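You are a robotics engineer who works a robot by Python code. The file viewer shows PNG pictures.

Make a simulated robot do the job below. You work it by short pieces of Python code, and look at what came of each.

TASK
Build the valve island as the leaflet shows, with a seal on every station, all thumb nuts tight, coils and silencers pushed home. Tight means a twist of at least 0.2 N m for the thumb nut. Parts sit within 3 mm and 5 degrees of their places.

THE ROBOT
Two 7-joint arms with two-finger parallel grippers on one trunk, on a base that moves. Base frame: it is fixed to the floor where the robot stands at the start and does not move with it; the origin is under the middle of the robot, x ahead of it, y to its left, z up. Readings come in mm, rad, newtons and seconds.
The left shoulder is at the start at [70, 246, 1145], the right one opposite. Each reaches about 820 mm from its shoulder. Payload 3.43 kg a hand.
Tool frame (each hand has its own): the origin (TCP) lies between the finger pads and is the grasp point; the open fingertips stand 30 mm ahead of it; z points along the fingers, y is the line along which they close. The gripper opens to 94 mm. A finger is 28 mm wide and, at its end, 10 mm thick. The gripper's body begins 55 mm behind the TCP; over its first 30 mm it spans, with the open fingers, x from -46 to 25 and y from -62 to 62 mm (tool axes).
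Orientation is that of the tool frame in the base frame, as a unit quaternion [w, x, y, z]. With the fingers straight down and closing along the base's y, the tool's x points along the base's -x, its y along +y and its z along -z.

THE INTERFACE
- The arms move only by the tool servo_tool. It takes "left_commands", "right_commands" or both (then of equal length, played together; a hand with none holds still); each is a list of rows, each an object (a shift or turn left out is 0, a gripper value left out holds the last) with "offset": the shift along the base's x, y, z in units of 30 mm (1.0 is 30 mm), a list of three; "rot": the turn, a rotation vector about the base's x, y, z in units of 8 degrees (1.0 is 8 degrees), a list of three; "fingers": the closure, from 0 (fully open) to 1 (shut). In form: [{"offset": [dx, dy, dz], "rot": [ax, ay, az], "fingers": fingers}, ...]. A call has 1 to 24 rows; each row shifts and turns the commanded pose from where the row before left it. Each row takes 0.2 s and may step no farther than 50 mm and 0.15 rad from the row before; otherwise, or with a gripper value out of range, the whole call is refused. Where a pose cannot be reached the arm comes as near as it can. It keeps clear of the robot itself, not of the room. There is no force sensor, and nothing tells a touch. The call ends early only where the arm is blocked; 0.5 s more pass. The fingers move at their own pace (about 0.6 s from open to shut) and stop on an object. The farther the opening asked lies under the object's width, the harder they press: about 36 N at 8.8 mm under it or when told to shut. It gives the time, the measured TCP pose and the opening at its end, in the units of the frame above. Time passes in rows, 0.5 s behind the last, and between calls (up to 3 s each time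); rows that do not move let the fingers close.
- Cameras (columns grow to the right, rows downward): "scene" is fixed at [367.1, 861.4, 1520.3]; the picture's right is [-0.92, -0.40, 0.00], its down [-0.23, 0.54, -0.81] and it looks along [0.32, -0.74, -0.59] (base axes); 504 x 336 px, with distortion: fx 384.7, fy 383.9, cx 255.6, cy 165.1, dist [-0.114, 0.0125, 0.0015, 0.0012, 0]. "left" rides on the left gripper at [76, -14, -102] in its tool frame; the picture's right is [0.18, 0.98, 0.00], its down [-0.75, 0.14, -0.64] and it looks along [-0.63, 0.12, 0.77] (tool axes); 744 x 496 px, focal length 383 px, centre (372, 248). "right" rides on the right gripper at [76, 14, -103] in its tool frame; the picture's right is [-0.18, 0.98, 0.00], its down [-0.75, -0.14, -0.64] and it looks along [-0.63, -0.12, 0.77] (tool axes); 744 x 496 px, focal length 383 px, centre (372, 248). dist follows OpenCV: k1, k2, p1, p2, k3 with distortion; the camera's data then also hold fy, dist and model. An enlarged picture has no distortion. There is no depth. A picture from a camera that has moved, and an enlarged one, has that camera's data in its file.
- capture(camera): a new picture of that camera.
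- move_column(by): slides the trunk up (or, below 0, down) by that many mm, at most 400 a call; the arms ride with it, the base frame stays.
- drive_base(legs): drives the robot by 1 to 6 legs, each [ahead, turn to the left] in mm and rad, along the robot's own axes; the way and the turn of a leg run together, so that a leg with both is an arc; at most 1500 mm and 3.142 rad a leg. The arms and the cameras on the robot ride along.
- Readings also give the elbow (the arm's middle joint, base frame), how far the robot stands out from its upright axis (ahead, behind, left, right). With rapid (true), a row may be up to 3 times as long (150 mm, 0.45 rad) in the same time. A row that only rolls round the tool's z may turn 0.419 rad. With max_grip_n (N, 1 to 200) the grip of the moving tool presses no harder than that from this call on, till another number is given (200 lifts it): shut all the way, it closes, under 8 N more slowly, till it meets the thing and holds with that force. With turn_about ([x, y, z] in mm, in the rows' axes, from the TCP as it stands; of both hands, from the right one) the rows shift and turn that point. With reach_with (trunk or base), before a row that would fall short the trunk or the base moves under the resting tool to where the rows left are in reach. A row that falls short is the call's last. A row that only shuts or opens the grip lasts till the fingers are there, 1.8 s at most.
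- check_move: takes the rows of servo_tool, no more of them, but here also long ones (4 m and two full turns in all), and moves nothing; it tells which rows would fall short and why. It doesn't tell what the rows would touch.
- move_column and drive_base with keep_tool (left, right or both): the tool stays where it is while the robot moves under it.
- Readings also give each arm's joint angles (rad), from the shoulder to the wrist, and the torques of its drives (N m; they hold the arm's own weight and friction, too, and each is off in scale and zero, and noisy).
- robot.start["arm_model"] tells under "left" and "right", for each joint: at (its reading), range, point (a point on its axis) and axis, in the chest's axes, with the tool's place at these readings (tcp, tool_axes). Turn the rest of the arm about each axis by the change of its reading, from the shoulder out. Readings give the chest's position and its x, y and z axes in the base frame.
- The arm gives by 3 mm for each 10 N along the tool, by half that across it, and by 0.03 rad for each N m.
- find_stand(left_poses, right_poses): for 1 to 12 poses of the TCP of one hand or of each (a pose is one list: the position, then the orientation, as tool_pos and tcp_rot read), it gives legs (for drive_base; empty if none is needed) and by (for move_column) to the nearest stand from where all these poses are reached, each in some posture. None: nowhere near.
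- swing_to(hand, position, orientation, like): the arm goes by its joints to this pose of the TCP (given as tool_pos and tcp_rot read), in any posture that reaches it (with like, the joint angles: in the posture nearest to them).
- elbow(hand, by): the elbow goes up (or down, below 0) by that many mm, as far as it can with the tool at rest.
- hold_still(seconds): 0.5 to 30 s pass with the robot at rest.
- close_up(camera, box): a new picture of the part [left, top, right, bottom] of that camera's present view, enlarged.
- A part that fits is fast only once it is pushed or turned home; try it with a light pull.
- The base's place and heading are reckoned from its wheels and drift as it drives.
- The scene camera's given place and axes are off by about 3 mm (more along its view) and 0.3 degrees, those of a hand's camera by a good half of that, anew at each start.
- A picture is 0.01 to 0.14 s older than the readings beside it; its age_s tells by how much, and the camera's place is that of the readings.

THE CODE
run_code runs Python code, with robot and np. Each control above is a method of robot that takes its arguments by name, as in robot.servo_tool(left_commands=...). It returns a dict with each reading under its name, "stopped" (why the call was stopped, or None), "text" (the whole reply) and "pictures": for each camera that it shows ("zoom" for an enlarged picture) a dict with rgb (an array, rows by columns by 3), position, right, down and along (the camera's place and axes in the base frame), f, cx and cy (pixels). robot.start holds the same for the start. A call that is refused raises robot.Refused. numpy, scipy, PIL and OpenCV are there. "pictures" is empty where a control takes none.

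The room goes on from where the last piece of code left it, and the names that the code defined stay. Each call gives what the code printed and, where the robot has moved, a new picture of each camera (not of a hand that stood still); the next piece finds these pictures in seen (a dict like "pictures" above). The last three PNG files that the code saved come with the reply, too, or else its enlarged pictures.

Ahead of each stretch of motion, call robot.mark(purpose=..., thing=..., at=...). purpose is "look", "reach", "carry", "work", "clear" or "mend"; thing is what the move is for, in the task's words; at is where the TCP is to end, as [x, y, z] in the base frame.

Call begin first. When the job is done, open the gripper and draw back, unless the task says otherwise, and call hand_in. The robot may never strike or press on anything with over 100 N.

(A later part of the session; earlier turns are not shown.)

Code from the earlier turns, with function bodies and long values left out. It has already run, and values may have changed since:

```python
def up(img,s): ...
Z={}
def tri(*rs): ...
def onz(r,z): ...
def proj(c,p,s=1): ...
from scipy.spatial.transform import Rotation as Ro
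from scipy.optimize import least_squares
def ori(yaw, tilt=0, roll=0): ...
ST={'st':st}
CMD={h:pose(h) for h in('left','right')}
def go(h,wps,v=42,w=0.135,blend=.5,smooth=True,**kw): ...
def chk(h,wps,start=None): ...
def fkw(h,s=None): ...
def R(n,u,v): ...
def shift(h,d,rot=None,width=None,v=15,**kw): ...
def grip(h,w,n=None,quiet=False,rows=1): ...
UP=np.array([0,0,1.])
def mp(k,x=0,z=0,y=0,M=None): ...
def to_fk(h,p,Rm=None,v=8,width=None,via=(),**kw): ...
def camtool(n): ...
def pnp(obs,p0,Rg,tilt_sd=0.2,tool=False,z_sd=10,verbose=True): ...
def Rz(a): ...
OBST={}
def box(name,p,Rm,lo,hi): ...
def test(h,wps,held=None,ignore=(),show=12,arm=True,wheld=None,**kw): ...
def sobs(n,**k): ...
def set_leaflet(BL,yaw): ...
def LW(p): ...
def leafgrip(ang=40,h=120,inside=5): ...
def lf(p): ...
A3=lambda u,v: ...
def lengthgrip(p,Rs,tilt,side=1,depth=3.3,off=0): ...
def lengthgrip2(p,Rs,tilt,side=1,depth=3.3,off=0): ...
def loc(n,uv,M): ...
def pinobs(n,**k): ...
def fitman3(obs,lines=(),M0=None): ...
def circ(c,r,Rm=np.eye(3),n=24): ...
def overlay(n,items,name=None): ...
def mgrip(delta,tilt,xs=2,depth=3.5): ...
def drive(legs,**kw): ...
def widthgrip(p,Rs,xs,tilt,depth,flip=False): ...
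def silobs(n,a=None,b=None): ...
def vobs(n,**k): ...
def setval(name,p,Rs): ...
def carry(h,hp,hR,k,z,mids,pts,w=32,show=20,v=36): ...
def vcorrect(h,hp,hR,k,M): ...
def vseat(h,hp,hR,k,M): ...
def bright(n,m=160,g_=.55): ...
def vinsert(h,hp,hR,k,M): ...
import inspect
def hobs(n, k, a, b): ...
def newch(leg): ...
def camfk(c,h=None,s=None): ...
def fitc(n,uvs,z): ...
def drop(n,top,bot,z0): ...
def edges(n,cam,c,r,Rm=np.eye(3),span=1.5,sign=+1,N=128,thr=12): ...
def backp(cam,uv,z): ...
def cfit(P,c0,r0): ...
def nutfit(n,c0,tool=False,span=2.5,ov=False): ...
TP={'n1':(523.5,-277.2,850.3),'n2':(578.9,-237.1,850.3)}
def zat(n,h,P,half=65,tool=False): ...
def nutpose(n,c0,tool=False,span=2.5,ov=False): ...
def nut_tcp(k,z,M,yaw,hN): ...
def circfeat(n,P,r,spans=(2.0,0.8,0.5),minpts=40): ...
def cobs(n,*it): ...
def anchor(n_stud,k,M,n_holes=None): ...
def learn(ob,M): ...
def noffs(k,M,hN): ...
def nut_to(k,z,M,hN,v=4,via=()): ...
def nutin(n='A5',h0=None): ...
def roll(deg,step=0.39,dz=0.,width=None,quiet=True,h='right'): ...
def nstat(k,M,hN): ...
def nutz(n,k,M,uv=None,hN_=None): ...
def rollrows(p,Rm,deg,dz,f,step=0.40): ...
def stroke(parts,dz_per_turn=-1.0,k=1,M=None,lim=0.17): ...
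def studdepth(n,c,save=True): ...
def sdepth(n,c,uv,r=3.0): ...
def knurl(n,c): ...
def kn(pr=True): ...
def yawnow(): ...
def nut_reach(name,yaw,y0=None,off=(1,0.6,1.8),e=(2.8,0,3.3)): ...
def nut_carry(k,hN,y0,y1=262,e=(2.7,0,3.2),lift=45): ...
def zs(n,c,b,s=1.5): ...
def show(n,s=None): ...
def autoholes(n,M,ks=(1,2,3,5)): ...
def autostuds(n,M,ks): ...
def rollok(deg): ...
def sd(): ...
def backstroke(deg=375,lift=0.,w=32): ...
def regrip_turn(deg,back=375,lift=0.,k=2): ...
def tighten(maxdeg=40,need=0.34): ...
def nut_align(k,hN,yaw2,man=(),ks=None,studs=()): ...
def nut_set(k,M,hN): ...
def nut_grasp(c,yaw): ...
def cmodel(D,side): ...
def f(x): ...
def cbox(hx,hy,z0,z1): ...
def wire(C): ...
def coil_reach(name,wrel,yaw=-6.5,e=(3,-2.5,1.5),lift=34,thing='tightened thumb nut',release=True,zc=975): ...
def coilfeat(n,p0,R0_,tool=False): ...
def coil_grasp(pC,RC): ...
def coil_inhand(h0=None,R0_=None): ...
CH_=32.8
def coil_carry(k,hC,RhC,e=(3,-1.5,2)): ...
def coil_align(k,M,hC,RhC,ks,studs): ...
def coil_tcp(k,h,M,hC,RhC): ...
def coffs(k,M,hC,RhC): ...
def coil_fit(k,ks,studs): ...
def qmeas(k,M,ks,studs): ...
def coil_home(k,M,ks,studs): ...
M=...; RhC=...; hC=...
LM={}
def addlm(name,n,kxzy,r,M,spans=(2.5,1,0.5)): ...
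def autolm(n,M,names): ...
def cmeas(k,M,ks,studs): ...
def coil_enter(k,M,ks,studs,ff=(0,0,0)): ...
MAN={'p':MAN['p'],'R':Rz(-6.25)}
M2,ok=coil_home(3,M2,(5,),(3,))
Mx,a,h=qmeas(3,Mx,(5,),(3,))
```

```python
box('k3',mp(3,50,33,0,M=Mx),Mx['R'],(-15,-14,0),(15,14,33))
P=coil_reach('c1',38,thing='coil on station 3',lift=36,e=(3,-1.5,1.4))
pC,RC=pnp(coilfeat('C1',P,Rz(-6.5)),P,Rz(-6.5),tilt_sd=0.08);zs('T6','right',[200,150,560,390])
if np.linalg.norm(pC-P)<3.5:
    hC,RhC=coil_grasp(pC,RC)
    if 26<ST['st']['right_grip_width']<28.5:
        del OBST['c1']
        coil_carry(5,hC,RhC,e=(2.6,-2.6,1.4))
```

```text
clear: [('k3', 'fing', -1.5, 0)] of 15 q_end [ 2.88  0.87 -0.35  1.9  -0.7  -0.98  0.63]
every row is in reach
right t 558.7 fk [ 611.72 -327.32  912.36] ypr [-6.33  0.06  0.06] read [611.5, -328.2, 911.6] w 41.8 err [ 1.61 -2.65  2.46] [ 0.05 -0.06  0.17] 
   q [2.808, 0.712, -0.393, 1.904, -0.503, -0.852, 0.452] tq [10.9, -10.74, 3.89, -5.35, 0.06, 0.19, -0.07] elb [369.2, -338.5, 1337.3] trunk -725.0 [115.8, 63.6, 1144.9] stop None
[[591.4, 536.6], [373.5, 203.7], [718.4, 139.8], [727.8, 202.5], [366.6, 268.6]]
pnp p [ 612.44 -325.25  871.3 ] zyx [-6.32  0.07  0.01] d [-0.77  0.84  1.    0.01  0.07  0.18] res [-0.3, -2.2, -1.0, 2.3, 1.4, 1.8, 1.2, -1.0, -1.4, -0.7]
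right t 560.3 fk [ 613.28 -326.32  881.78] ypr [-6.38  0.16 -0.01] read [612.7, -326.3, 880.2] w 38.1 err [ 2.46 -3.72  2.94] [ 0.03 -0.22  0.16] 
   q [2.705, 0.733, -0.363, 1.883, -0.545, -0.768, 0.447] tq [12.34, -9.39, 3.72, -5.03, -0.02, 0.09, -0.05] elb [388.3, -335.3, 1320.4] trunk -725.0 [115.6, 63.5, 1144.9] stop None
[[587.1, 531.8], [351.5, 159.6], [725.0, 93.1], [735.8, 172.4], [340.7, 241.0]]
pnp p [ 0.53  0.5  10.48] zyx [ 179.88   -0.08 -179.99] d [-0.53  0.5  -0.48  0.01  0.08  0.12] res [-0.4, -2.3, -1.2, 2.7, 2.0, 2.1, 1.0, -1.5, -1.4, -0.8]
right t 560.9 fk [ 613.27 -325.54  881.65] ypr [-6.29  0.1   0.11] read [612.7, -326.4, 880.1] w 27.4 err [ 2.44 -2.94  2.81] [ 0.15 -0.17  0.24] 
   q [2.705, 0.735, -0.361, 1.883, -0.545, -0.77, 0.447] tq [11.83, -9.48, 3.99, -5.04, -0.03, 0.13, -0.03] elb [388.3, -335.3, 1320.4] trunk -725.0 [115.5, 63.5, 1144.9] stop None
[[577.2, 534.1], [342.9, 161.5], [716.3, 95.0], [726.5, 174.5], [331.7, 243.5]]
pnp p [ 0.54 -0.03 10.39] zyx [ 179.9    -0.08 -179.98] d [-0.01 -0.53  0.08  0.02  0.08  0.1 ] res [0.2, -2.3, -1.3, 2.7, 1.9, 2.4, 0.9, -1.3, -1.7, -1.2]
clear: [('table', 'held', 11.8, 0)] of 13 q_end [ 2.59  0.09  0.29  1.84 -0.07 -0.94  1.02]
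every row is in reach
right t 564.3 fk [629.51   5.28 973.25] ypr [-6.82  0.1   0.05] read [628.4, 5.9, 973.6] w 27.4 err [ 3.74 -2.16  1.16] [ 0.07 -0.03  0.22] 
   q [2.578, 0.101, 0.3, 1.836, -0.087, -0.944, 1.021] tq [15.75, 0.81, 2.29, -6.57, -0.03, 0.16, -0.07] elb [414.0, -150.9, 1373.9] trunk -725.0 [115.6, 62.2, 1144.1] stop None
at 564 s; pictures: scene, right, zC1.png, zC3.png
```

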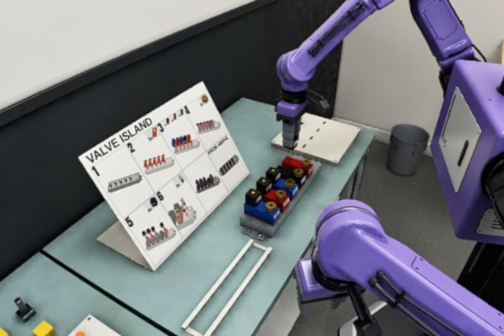

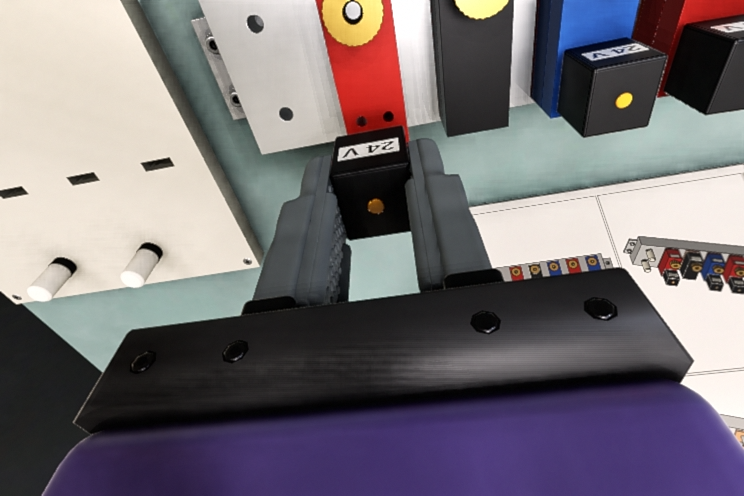

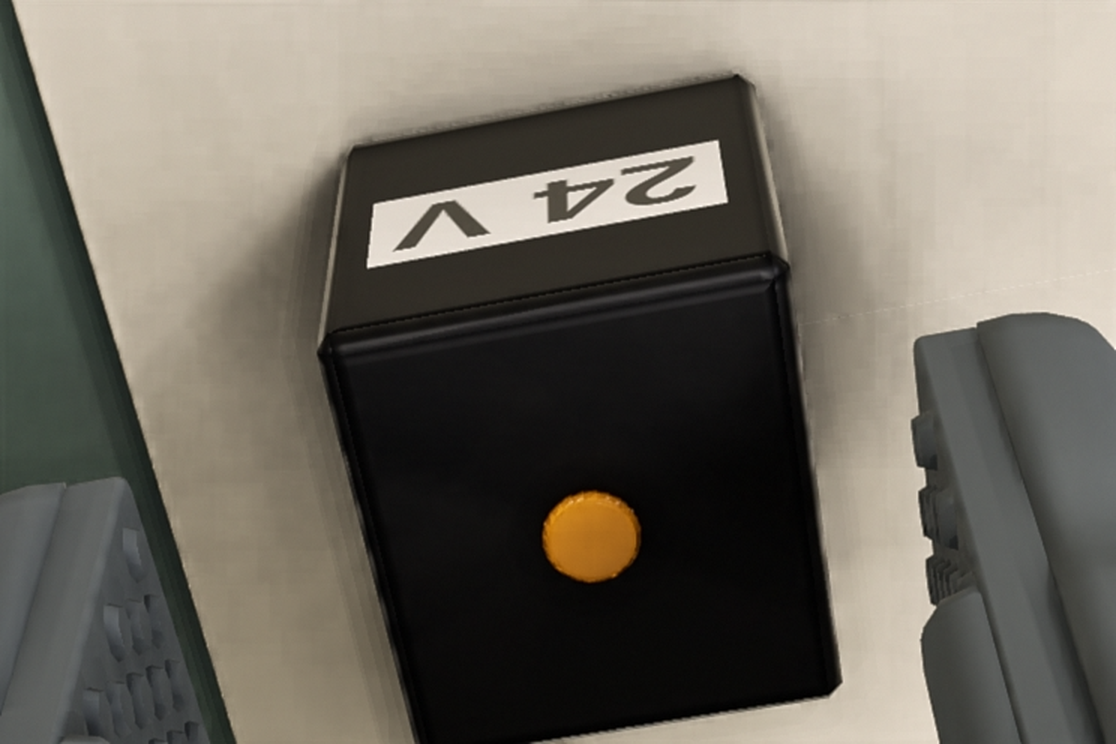

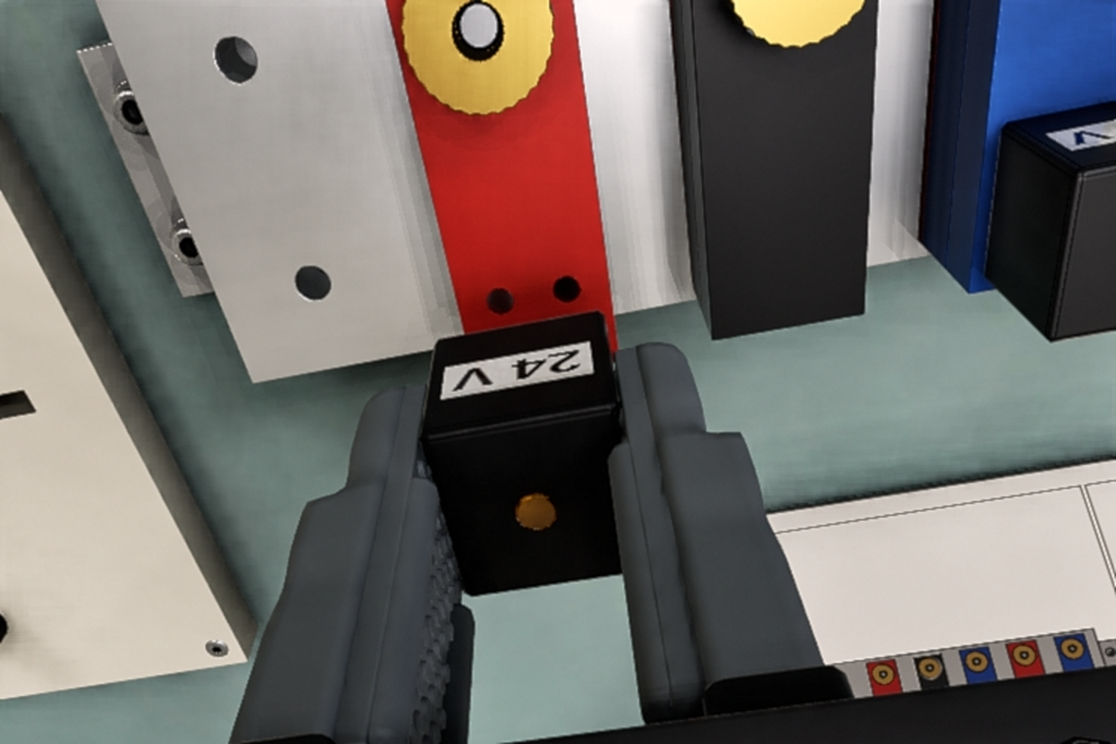

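```python
zs('C7','right',[534,30,744,170]);zs('T7','right',[0,190,210,330])
g=lambda M:autoholes('C3',M,(5,))+autolm('C3',M,('sa','sb'))
M=fitman3(g(MAN),M0=MAN);M=fitman3(g(M)+autostuds('C3',M,(5,)),M0=M)
addlm('l3','C7',(3,50,33+CH_-0.3,0),3.05,M)
hC,RhC=coil_inhand(hC);a=coffs(5,M,hC,RhC)
def cmeas(k,M,ks,studs):
    zs('C5','right',[144,0,744,400]);g=lambda M:autolm('C5',M,('sa','sb','l3'));best=None
    for d in ((0,0,0),(-1.8,-0.9,2.7),(1.5,0.5,-2)):
        M0={'p':M['p']+M['R']@np.array(d),'R':MAN['R']};ob=g(M0)
        if best is None or len(ob)>len(best[0]): best=(ob,M0)
    M2=fitman3(best[0],M0=best[1]);M2=fitman3(g(M2)+autostuds('C5',M2,studs),M0={'p':M2['p'],'R':MAN['R']});h,Rh=coil_inhand(hC);return M2,coffs(k,M2,h,Rh),h
if np.hypot(*a[:2])<3:
    M2,a,ok=coil_enter(5,M,(),(5,));print(ok);show('C5',1)
```

```text
(5, 1) [566.7, 289.4] 2.68; (5, -1) [500.2, 301.4] 2.69; 
fit [-0.6   1.04 -1.27 -0.22  0.03 -0.01] res [-0.1, -0.2, -0.7, 0.4, -0.1, -0.6, 1.8, 0.4] sd [0.61 0.14 1.22 0.23 0.17 0.13]
(5, 1) [566.7, 289.4] 2.69; (5, -1) [500.2, 301.4] 2.69; 
stud 5 [479.0, 26.1] 3.06; 
fit [-0.18 -0.14 -0.32  0.03  0.28  0.06] res [-0.9, 0.0, -1.1, 0.6, -0.4, 0.5, 2.2, -0.2, 1.3, -0.9] sd [0.5  0.13 0.79 0.14 0.16 0.11]
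l3 [50.31  0.69 65.5 ] 3.04
[[577.2, 535.1], [343.2, 162.1], [716.7, 95.6], [726.7, 174.9], [331.8, 244.0]]
pnp p [ 0.55 -0.02 10.29] zyx [ 179.92   -0.08 -179.97] d [-0.01  0.01  0.11  0.03  0.08  0.08] res [0.3, -2.5, -1.5, 2.6, 1.8, 2.3, 1.1, -1.1, -1.7, -1.1]
pins over holes [[1.37, -0.56, 45.96], [1.4, -0.52, 45.88]] tilt [-0.31, -0.3] errz 1.16
right t 565.7 fk [626.46   6.41 940.1 ] ypr [-6.81  0.19  0.01] read [626.4, 6.4, 941.5] w 27.4 err [ 1.93 -1.8   1.42] [ 0.29 -0.45  0.38] 
   q [2.513, 0.073, 0.286, 1.848, -0.124, -0.843, 1.004] tq [15.69, 0.01, 2.43, -6.55, 0.01, 0.14, -0.01] elb [428.2, -136.0, 1364.1] trunk -725.0 [115.4, 62.5, 1144.1] stop None
fit [-0.34  0.05  0.02 -0.03  0.22  0.04] res [-0.8, 0.5, 2.3, 0.2, -0.2, 0.4, 0.1, -2.0] sd [0.33 0.06 0.28 0.08 0.2  0.08]
pins over holes [[-1.79, 0.54, 12.29], [-1.75, 0.58, 12.27]] tilt [-0.32, -0.1] errz 1.42 | in hand [0.55, -0.01, 10.28] tq [15.69, 0.01, 2.43, -6.55]
fit [-0.38  0.04  0.09  0.03  0.22  0.01] res [-0.9, 0.6, 2.2, 0.2, -0.2, 0.4, 0.1, -2.1] sd [0.33 0.06 0.28 0.09 0.2  0.08]
pins over holes [[0.64, -0.3, 11.53], [0.67, -0.26, 11.55]] tilt [0.18, 0.12] errz 0.95 | in hand [0.55, -0.01, 10.3] tq [15.93, 0.53, 2.56, -6.44]
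fit [-0.33  0.04  0.02 -0.03  0.16  0.01] res [-0.8, 0.7, 2.4, 0.1, -0.2, 0.4, 0.1, -1.7] sd [0.3  0.06 0.27 0.08 0.18 0.07]
pins over holes [[0.0, -0.38, 12.01], [0.04, -0.34, 12.05]] tilt [0.15, 0.17] errz 1.53 | in hand [0.55, -0.02, 10.29] tq [16.71, 0.95, 2.23, -6.02]
fit [-0.42  0.03  0.17  0.03  0.21  0.04] res [-0.9, 0.7, 2.0, 0.2, -0.2, 0.4, 0.2, -2.4] sd [0.34 0.06 0.27 0.08 0.21 0.08]
pins over holes [[0.08, 0.19, 6.43], [0.12, 0.23, 6.46]] tilt [0.14, 0.12] errz 4.02 | in hand [0.54, -0.02, 10.3] tq [14.21, 0.21, 1.98, -5.76]
True
at 568 s; pictures: scene, right, zC5.png
```

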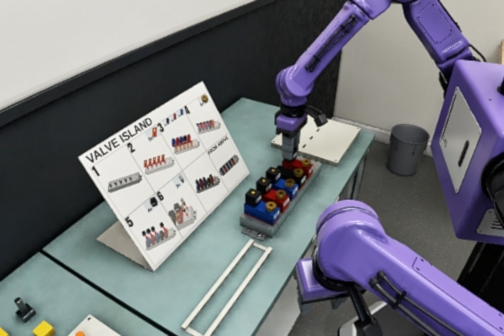

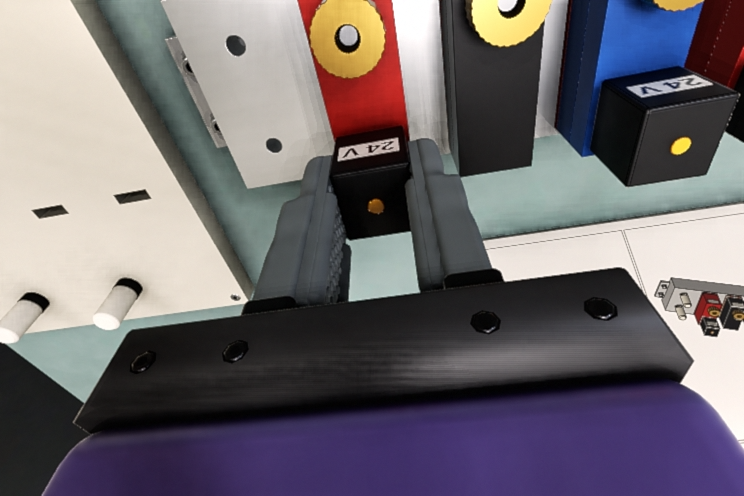

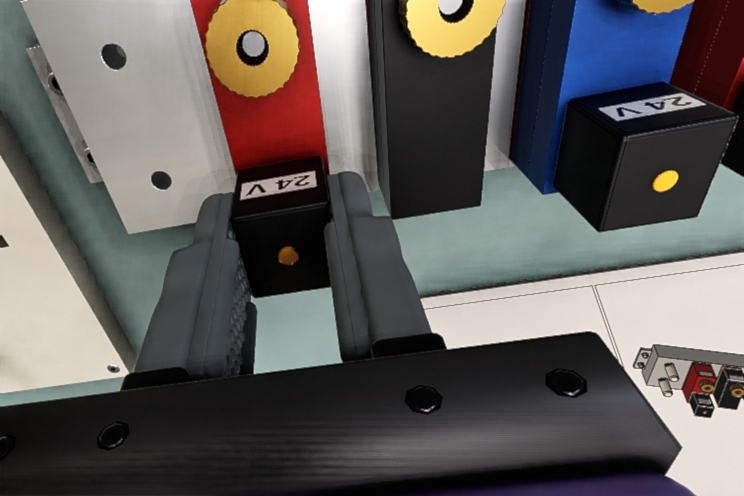

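```python
M2,ok=coil_home(5,M2,(),(5,));print(ok)
zs('T8','right',[0,265,165,375]);show('T8');show('T4');zs('T9','scene',[272,110,332,150]);show('T9')
```

```text
fit [-0.41  0.06  0.04  0.03  0.32  0.02] res [-0.8, 0.6, 2.2, 0.3, -0.2, 0.4, 0.1, -2.2] sd [0.35 0.06 0.26 0.08 0.21 0.08]
pins over holes [[0.02, 0.31, 0.05], [0.04, 0.35, 0.04]] tilt [-0.37, -0.06] errz 8.37 | in hand [0.56, -0.02, 10.27] tq [8.39, -0.26, 1.07, -2.69]
fit [-0.35  0.04  0.11  0.02  0.16 -0.06] res [-0.9, 0.7, 2.3, 0.1, -0.2, 0.3, 0.1, -1.3] sd [0.27 0.06 0.24 0.08 0.15 0.06]
pins over holes [[0.05, 0.27, 0.05], [0.06, 0.31, 0.03]] tilt [-0.16, -0.1] errz 0.14 | in hand [0.54, -0.01, 10.32] tq [18.23, 1.29, 1.48, -6.23]
True
at 570 s; pictures: scene, right, zT8.png, zT4.png, zT9.png
```

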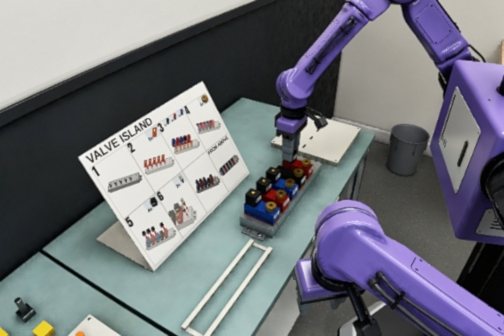

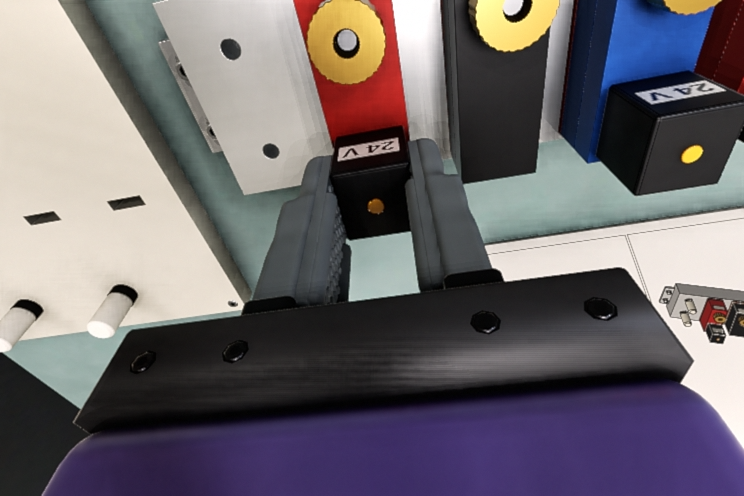

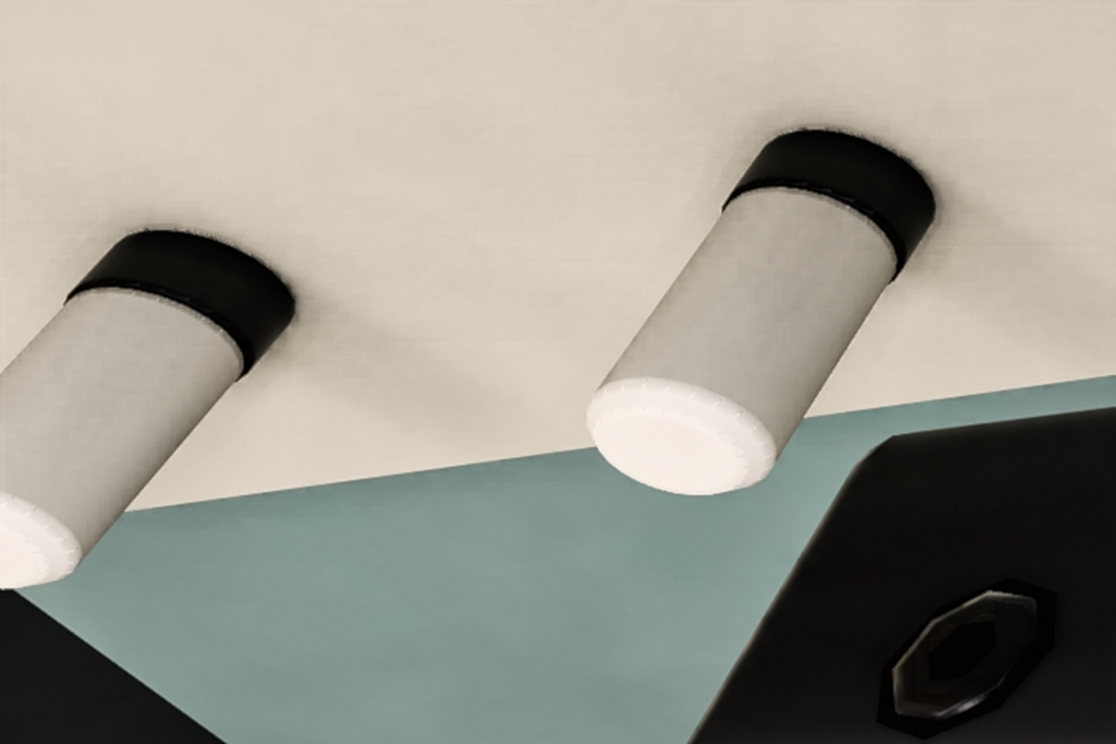

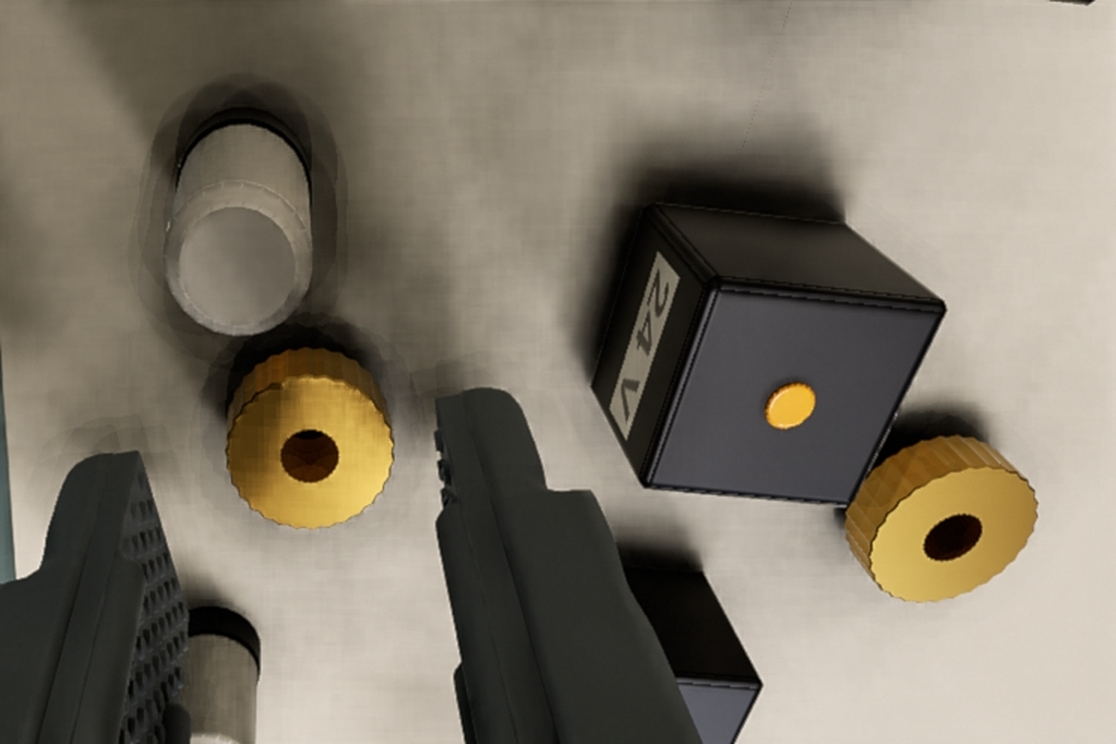

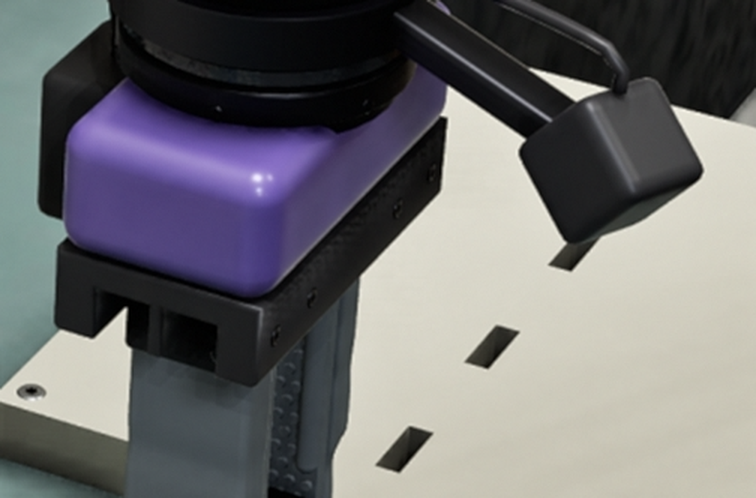

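```python
box('k5',mp(5,50,33,-0.6,M=M2),M2['R'],(-15,-14,0),(15,14,33))
print(tri(R('T5',173,185),R('T8',675,447)),tri(R('T4',237,263),R('N1',125,461)),M2['p'])
P2=tri(R('T5',173,185),R('T8',675,447))[0]
def silw(p,Rm=np.eye(3),H=36,rw=7.5,rt_=6,ch=1.5,rc=8,hc=8):
    return [(circ(p,rt_,Rm,40),'red'),(circ(p+Rm@np.array([0,0,-ch]),rw,Rm,40),'blue'),(circ(p+Rm@np.array([0,0,-H+hc]),rc,Rm,40),'green'),(circ(p+Rm@np.array([0,0,-H]),rc,Rm,40),'magenta')]
overlay('T8',silw(onz(R('T8',675,447),P2[2])));overlay('T5',silw(onz(R('T5',173,185),P2[2])))
```

```text
(array([ 696.54, -207.82,  873.3 ]), array([0.75, 0.75])) (array([ 687.82, -286.72,  870.94]), array([0.36, 0.36])) [600.6  217.77 853.06]
at 570 s; pictures: zT8.png, zT5.png
```

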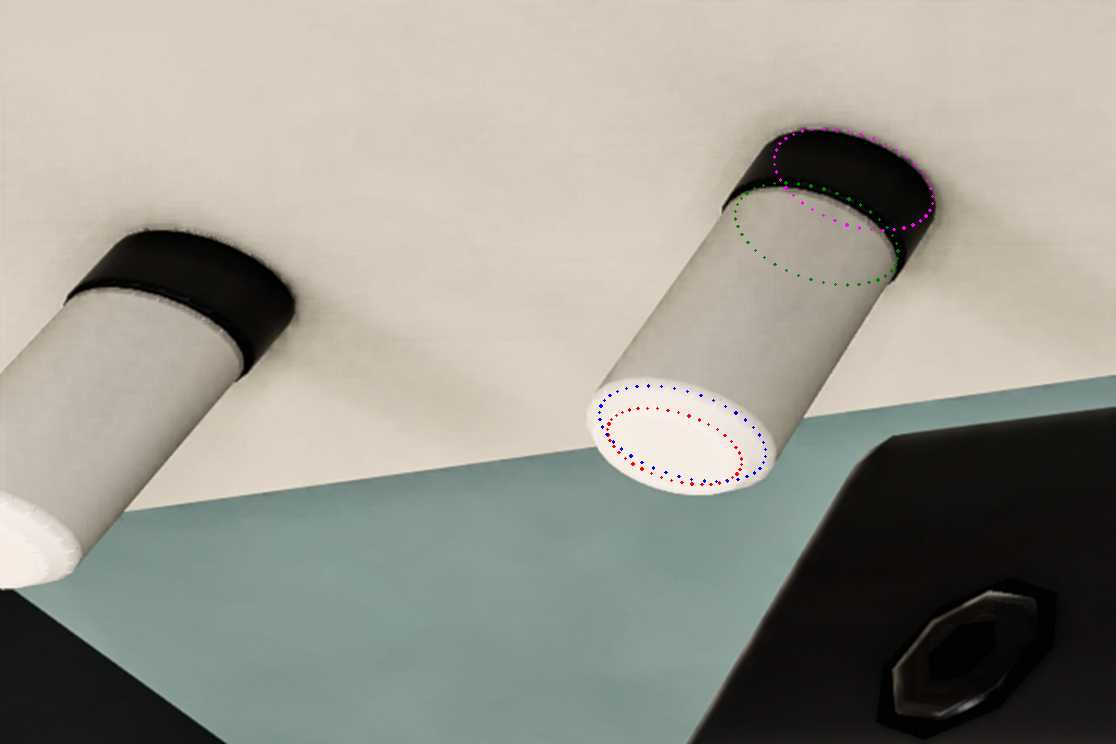

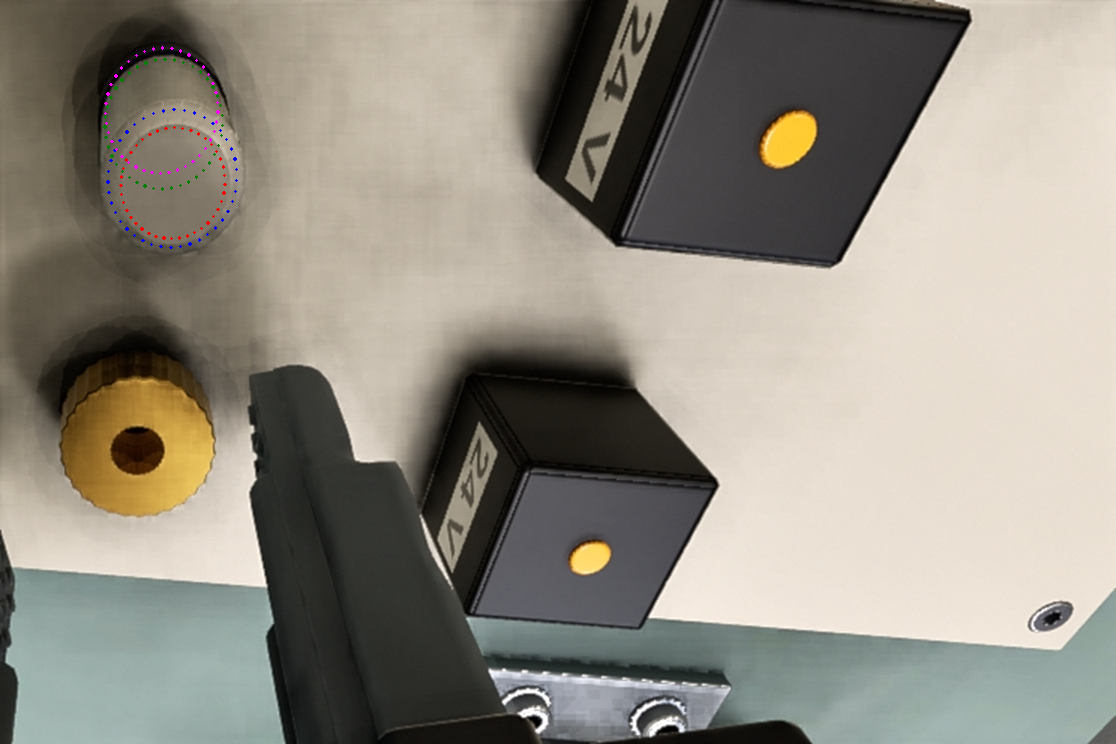

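```python
TP['s2']=(696.5,-207.8,872.5);TP['s1']=(687.8,-286.9,872.5)
def sil_reach(name,wrel,thing,lift=36,yaw=-6.5,e=(2.8,-2.4,1.6),over=0):
    p,Rm=CMD['right'];P=np.array(TP[name]);tg=P+UP*41-np.array(e)
    a=p+UP*lift;b=tg+UP*28;m=(a+b)/2;m[2]=max(m[2]+8,a[2]-over)
    wps=[(a,None,wrel),(m,ori(yaw),34),(b,ori(yaw),32),(tg,ori(yaw),32,18)]
    test('right',wps,ignore=('trayparts',),show=10,w=0.14);r=chk('right',wps)
    if not r['text'].startswith('every'): return None
    robot.mark(purpose='clear',thing=thing,at=[float(x) for x in np.round(a)])
    grip('right',wrel,quiet=True)
    robot.mark(purpose='reach',thing='silencer on the tray',at=[float(x) for x in np.round(P+UP*8)])
    go('right',wps,v=42,w=0.14)
    zat('D1','right',P-UP*14,66);show('D1');return P
P=sil_reach('s2',38,'coil on station 5',over=3)
```

```text
clear: [('k5', 'fing', 0.9, 0)] of 9 q_end [ 2.45  0.49 -0.01  1.67 -0.29 -0.91  0.62]
every row is in reach
right t 572.9 fk [ 697.13 -208.22  914.76] ypr [-6.19  0.06  0.21] read [696.3, -210.4, 914.8] w 32.2 err [ 3.43 -2.82  2.86] [ 0.21 -0.08  0.31] 
   q [2.449, 0.504, -0.007, 1.667, -0.295, -0.92, 0.614] tq [16.31, -6.18, 3.44, -5.67, -0.08, 0.2, -0.03] elb [447.6, -262.9, 1321.0] trunk -725.0 [116.0, 63.2, 1145.6] stop None
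at 573 s; pictures: scene, right, zD1.png
```

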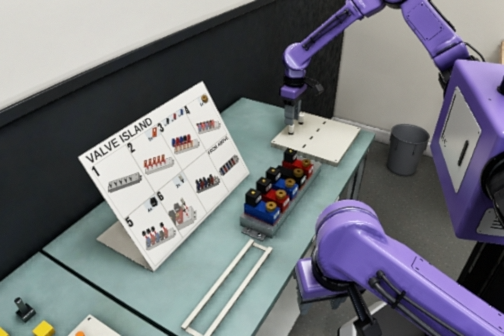

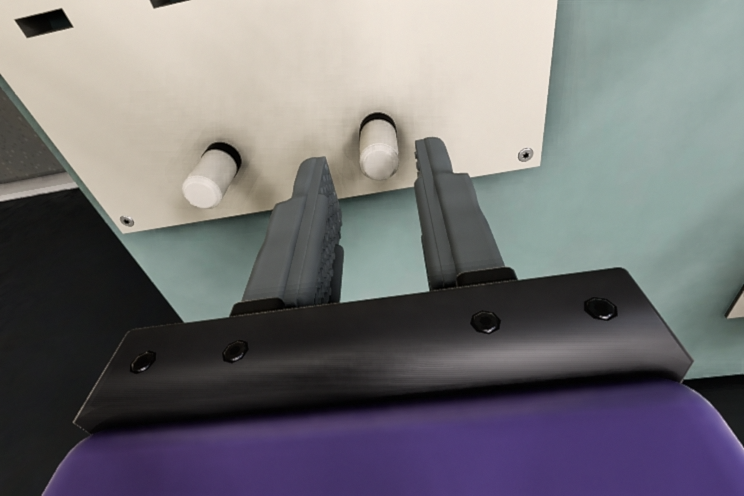

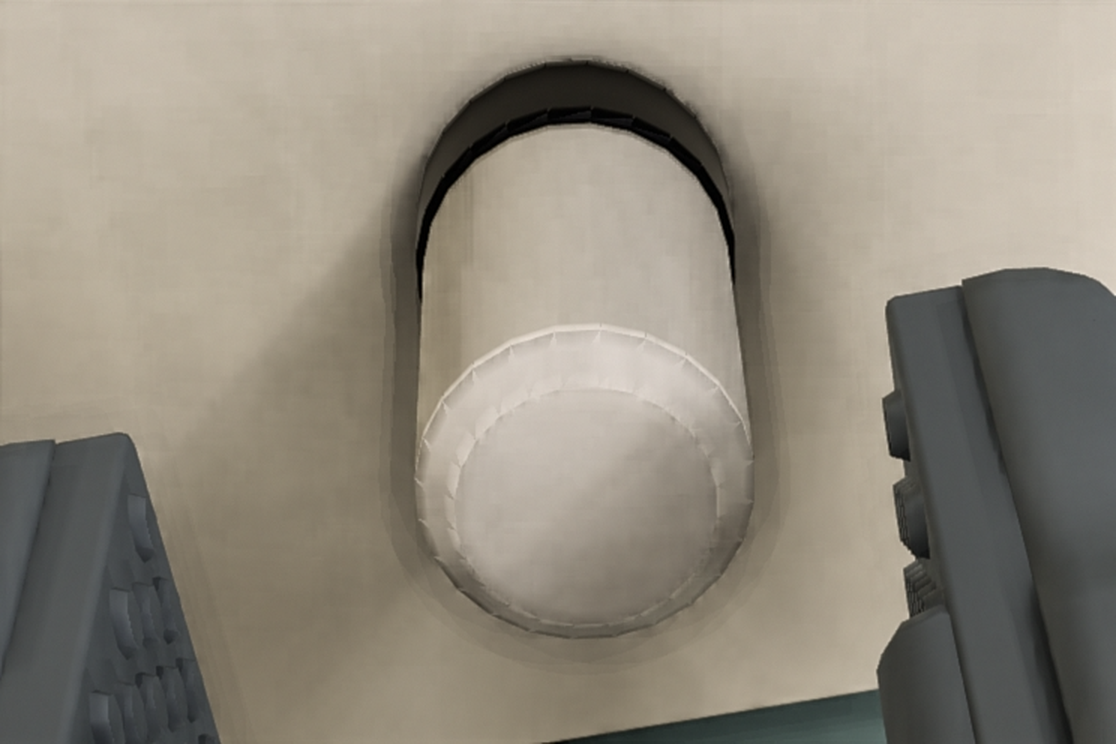

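```python
def cres(cam,c,r,Rm,uvs):
    out=[];ax=Rm[:,2]
    for uv in uvs:
        d=(uv[0]/1.5-cam['cx'])/cam['f']*cam['right']+(uv[1]/1.5-cam['cy'])/cam['f']*cam['down']+cam['along'];P=cam['position']+d*((c-cam['position'])@ax)/(d@ax);out.append(np.linalg.norm(P-c)-r)
    return out
obs=dict(top=[(455,505),(718,497),(590,388),(590,625),(490,425),(685,418)],rim=[(415,490),(754,480),(590,324),(590,638),(445,402),(722,392),(468,598),(700,598)],wb=[(580,123),(470,166),(690,172),(430,228),(725,232)],ct=[(578,105),(455,163),(703,165),(417,262),(736,255)],cb=[(578,60),(470,103),(690,110),(433,155),(720,155)])
cam=camfk(Z['D1'])
def f(x):
    p=x[:3];r1,ch,hw,rc,H=x[3:8];I=np.eye(3);rw=8.5
    return np.array(cres(cam,p,r1,I,obs['top'])+cres(cam,p-UP*ch,rw,I,obs['rim'])+cres(cam,p-UP*hw,rw,I,obs['wb'])+cres(cam,p-UP*hw,rc,I,obs['ct'])+cres(cam,p-UP*H,rc,I,obs['cb']))
s=least_squares(f,np.r_[P,6.5,2,26,9,34]);print(s.x,np.round(s.fun,2).tolist())
print(tri(R('D1',587,506),R('T8',675,447)),tri(R('D1',587,506),R('T5',173,185)))
```

```text
[ 696.79 -206.38  873.88    6.56    2.09   28.46    9.09   35.48] [-0.04, -0.02, -0.13, -0.0, -0.02, 0.22, 0.05, -0.06, 0.26, 0.02, -0.09, -0.07, 0.08, 0.09, -0.16, -0.08, -0.17, 0.08, 0.03, 0.25, 0.04, 0.03, -0.08, -0.13, 0.11, -0.04, -0.04, -0.11, -0.03]
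(array([ 695.51, -206.35,  874.65]), array([0.71, 0.71])) (array([ 697.33, -206.82,  872.12]), array([0.36, 0.36]))
at 573 s; pictures: none, as the robot has not moved
```

```python
pS=s.x[:3]
to_fk('right',pS+UP*8,ori(-6.5),v=11,width=28)
p,Rm=fkw('right');print(Rm.T@(pS-p))
grip('right',0,200)
zat('D2','right',(0,0,22),72,tool=True);show('D2')
```

```text
right t 574.0 fk [ 697.01 -206.31  881.77] ypr [-6.83  0.19 -0.17] read [695.7, -207.2, 881.2] w 28.4 err [ 3.65 -2.75  2.76] [ 0.02 -0.25 -0.02] 
   q [2.361, 0.49, 0.0, 1.651, -0.319, -0.836, 0.609] tq [16.55, -4.8, 3.3, -5.59, -0.07, 0.2, -0.06] elb [458.9, -253.6, 1305.4] trunk -725.0 [115.9, 63.3, 1145.6] stop None
[ 0.23 -0.07  7.89]
right t 574.6 fk [ 697.01 -206.31  881.87] ypr [-6.83  0.19 -0.17] read [695.7, -207.2, 881.7] w 15.4 err [ 3.65 -2.75  2.86] [ 0.02 -0.25 -0.02] 
   q [2.361, 0.49, 0.0, 1.651, -0.319, -0.836, 0.609] tq [16.54, -5.48, 3.12, -5.23, 0.02, 0.08, -0.04] elb [459.2, -255.1, 1306.8] trunk -725.0 [115.6, 63.5, 1145.7] stop None
at 575 s; pictures: scene, right, zD2.png
```

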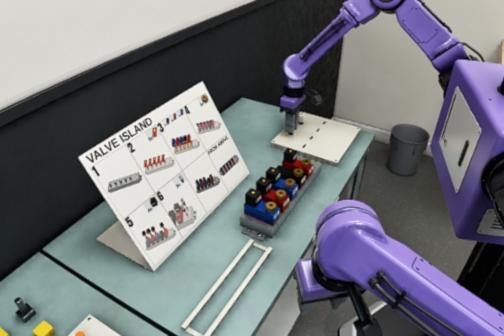

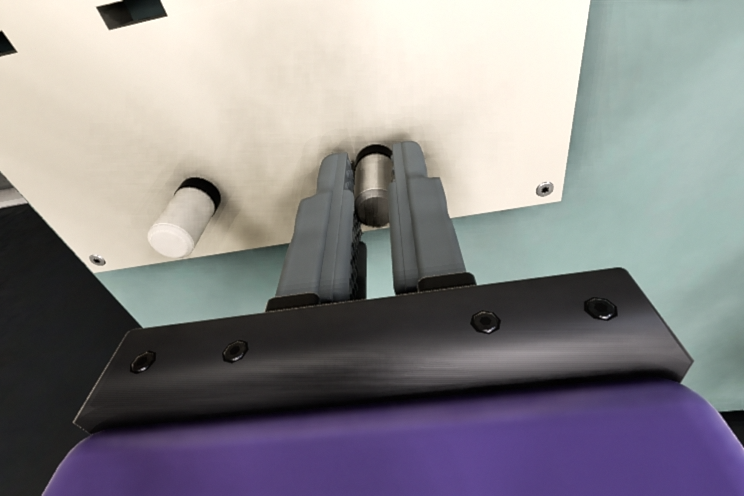

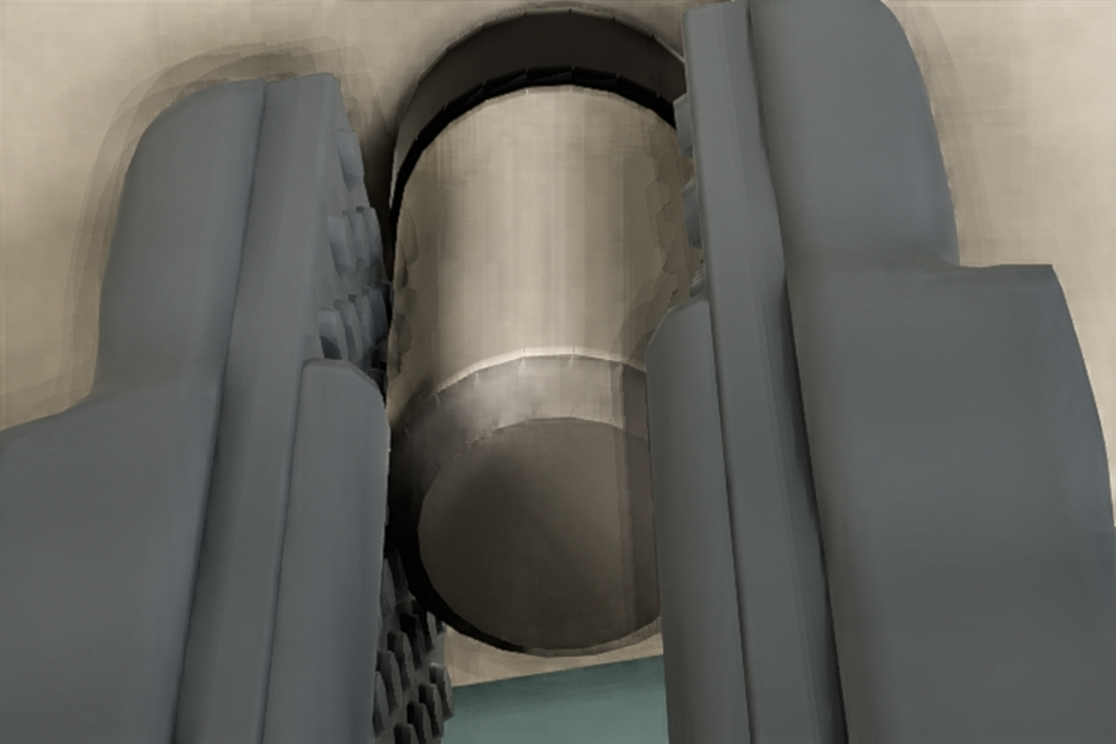

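```python
hS=Rm.T@(pS-p);hS[1]=-0.05
silpts=np.r_[circ(np.array([0,0,0.]),8.5),circ(np.array([0,0,36.]),9),circ(np.array([0,0,50.]),4)]
def sil_tcp(nm,h,M,hS,yaw=-6.5):
    (k,x,z,y),r=LM[nm];Rm=ori(yaw);return mp(k,x,h+36,y,M=M)-Rm@hS,Rm
def sil_carry(nm,hS,e=(3,-2.3,1.6),h=42):
    tg,Rt=sil_tcp(nm,h,MAN,hS);tg=tg-np.array(e);p,Rm=CMD['right'];a=p+UP*20;b=p+UP*52
    m=b*.5+tg*.5;m[2]=tg[2]+8
    wps=[(a,None,None,9),(b,None),(m,None),(tg+UP*5,Rt),(tg,Rt,None,10)]
    test('right',wps+[(tg-UP*h,None)],hS+silpts,wheld=26,ignore=('trayparts','tray','man','table'),show=20,w=0.14);r=chk('right',wps)
    if not r['text'].startswith('every'): return False
    robot.mark(purpose='carry',thing='silencer to its hole in the manifold',at=[float(x) for x in np.round(sil_tcp(nm,0,MAN,hS)[0])])
    go('right',wps,v=36,w=0.14);zs('D3','right',[230,0,680,300]);show('D3');return True
del OBST['s2'];sil_carry('sb',hS);zat('D2','right',(0,0,33),90,tool=True);show('D2')
```

```text
clear: [('v5', 'fing', 8.9, 9), ('k5', 'fing', 10.0, 9)] of 10 q_end [ 2.46  0.15  0.18  1.92 -0.24 -0.69  0.9 ]
every row is in reach
right t 577.1 fk [622.05 -48.57 937.55] ypr [-6.41  0.02  0.07] read [621.6, -49.7, 938.2] w 15.4 err [ 2.65 -2.9   0.96] [ 0.07 -0.03  0.09] 
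   q [2.567, 0.182, 0.194, 1.944, -0.199, -0.803, 0.92] tq [15.14, -0.78, 2.45, -5.99, -0.02, 0.1, -0.07] elb [420.1, -174.2, 1369.9] trunk -725.0 [116.3, 61.2, 1143.7] stop None
at 577 s; pictures: scene, right, zD3.png, zD2.png
```

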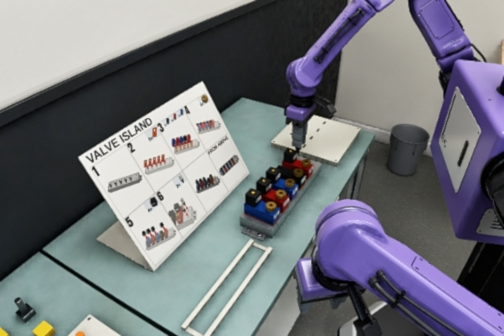

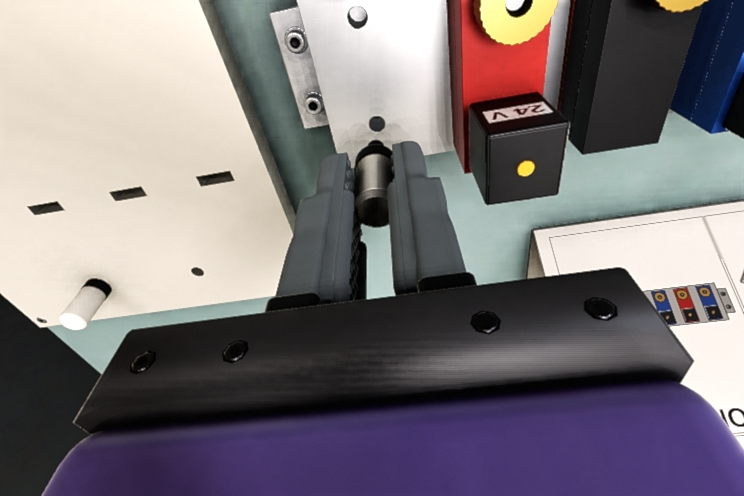

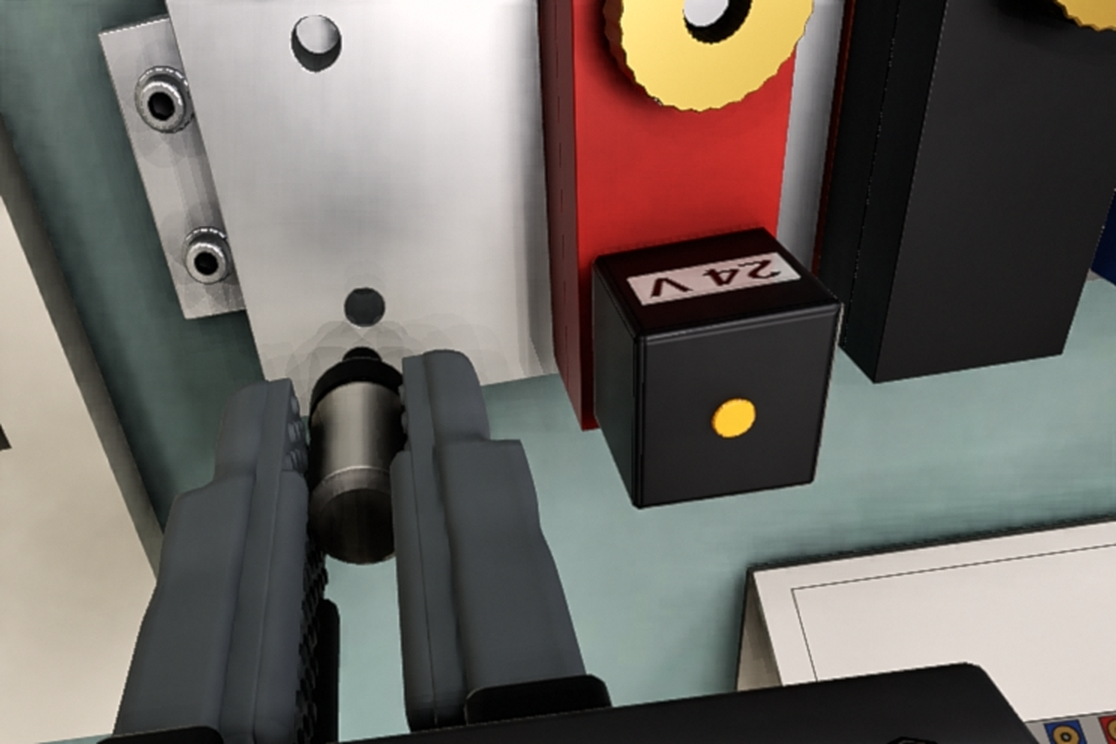

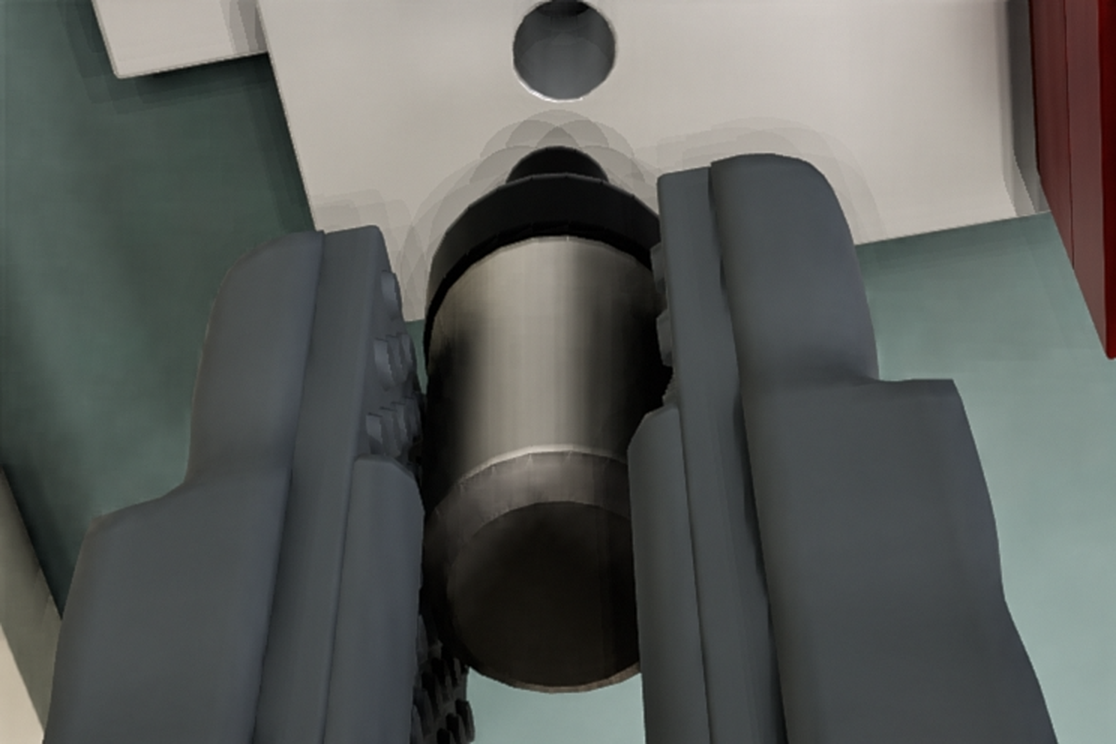

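```python
def silfit(n,obs,h0,L0=14):
    cam=camtool(n)
    def f(x):
        p=x[:3];Rm=Ro.from_rotvec(np.radians([x[3],x[4],0])).as_matrix();ax=Rm[:,2];r=[]
        for k,(z,rr) in dict(top=(0,6.5),rim=(2,8.5),wb=(28,8.5),cb=(35.7,9),tip=(36+x[5],4)).items():
            if k in obs: r+=cres(cam,p+ax*z,rr,Rm,obs[k])
        return np.r_[np.array(r)/0.1,x[3]/0.3,x[4]/0.7,(p[2]-h0[2])/0.8,(x[5]-L0)/3]
    s=least_squares(f,np.r_[h0,0,0,L0],loss='soft_l1');print('sil',np.round(s.x,2).tolist(),'res',np.round(s.fun,1).tolist(),'sd',np.sqrt(np.diag(np.linalg.inv(s.jac.T@s.jac))));return s.x
x=silfit('D2',dict(top=[(560,501),(447,590),(500,520)],rim=[(555,446),(470,474),(625,458),(560,692),(480,672),(625,672)],wb=[(555,236),(470,266),(640,257)],cb=[(555,173),(470,205),(640,198)],tip=[(555,146),(520,162),(592,159)]),hS)
LM['l5']=((5,50.3,33+CH_-0.3,-0.3),3.04)
M=fitman3(autolm('D3',MAN,('sa','sb','l5')),M0=MAN);M=fitman3(autolm('D3',M,('sa','sb','l5'))+sobs('D3',s5=(705,3))*0,M0={'p':M['p'],'R':MAN['R']})
p,Rm=fkw('right');(k,hx,_,hy),_=LM['sb'];hole=mp(k,hx,0,hy,M=M)
tip=x[:3]+Ro.from_rotvec(np.radians([x[3],x[4],0])).as_matrix()@np.array([0,0,36+x[5]]);print('tip',tip,'over hole',M['R'].T@(p+Rm@tip-hole))
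zs('S3','scene',[272,135,332,175]);cs=Z['S3'];print('LED5',proj(cs,mp(5,50.3,65.5,-0.3,M=M),1.5),'tip',proj(cs,p+Rm@tip,1.5),'sa',proj(cs,mp(1,2,0,-262,M=M),1.5));up(cs['rgb'],2).save('s.png')
```

```text
sil [-0.03, 0.05, 7.72, -0.22, 0.28, 14.75] res [-2.2, 0.7, -3.8, 1.0, 0.3, 0.6, 0.2, 0.3, -5.0, -1.8, -0.1, 0.8, 0.2, -0.1, 0.2, 0.8, -0.5, -0.4, -0.7, 0.4, -0.2, 0.3] sd [0.28 0.11 0.43 0.17 0.21 0.3 ]
fit [-0.07  0.87 -1.56 -0.35 -0.02 -0.06] res [-0.4, -0.5, 2.3, 0.5, -0.3, 0.1] sd [0.78 0.11 1.16 0.22 0.16 0.17]
fit [ 0.1  -0.01 -0.19 -0.39 -0.   -0.08] res [-0.4, -0.5, 2.1, 0.4, -0.3, 0.1] sd [0.79 0.11 1.16 0.22 0.16 0.17]
tip [ 0.22  0.25 58.47] over hole [ 0.23 -1.23 26.73]
LED5 [237.75 199.  ] tip [328.41 220.03] sa [504.85 371.31]
at 577 s; pictures: s.png
```

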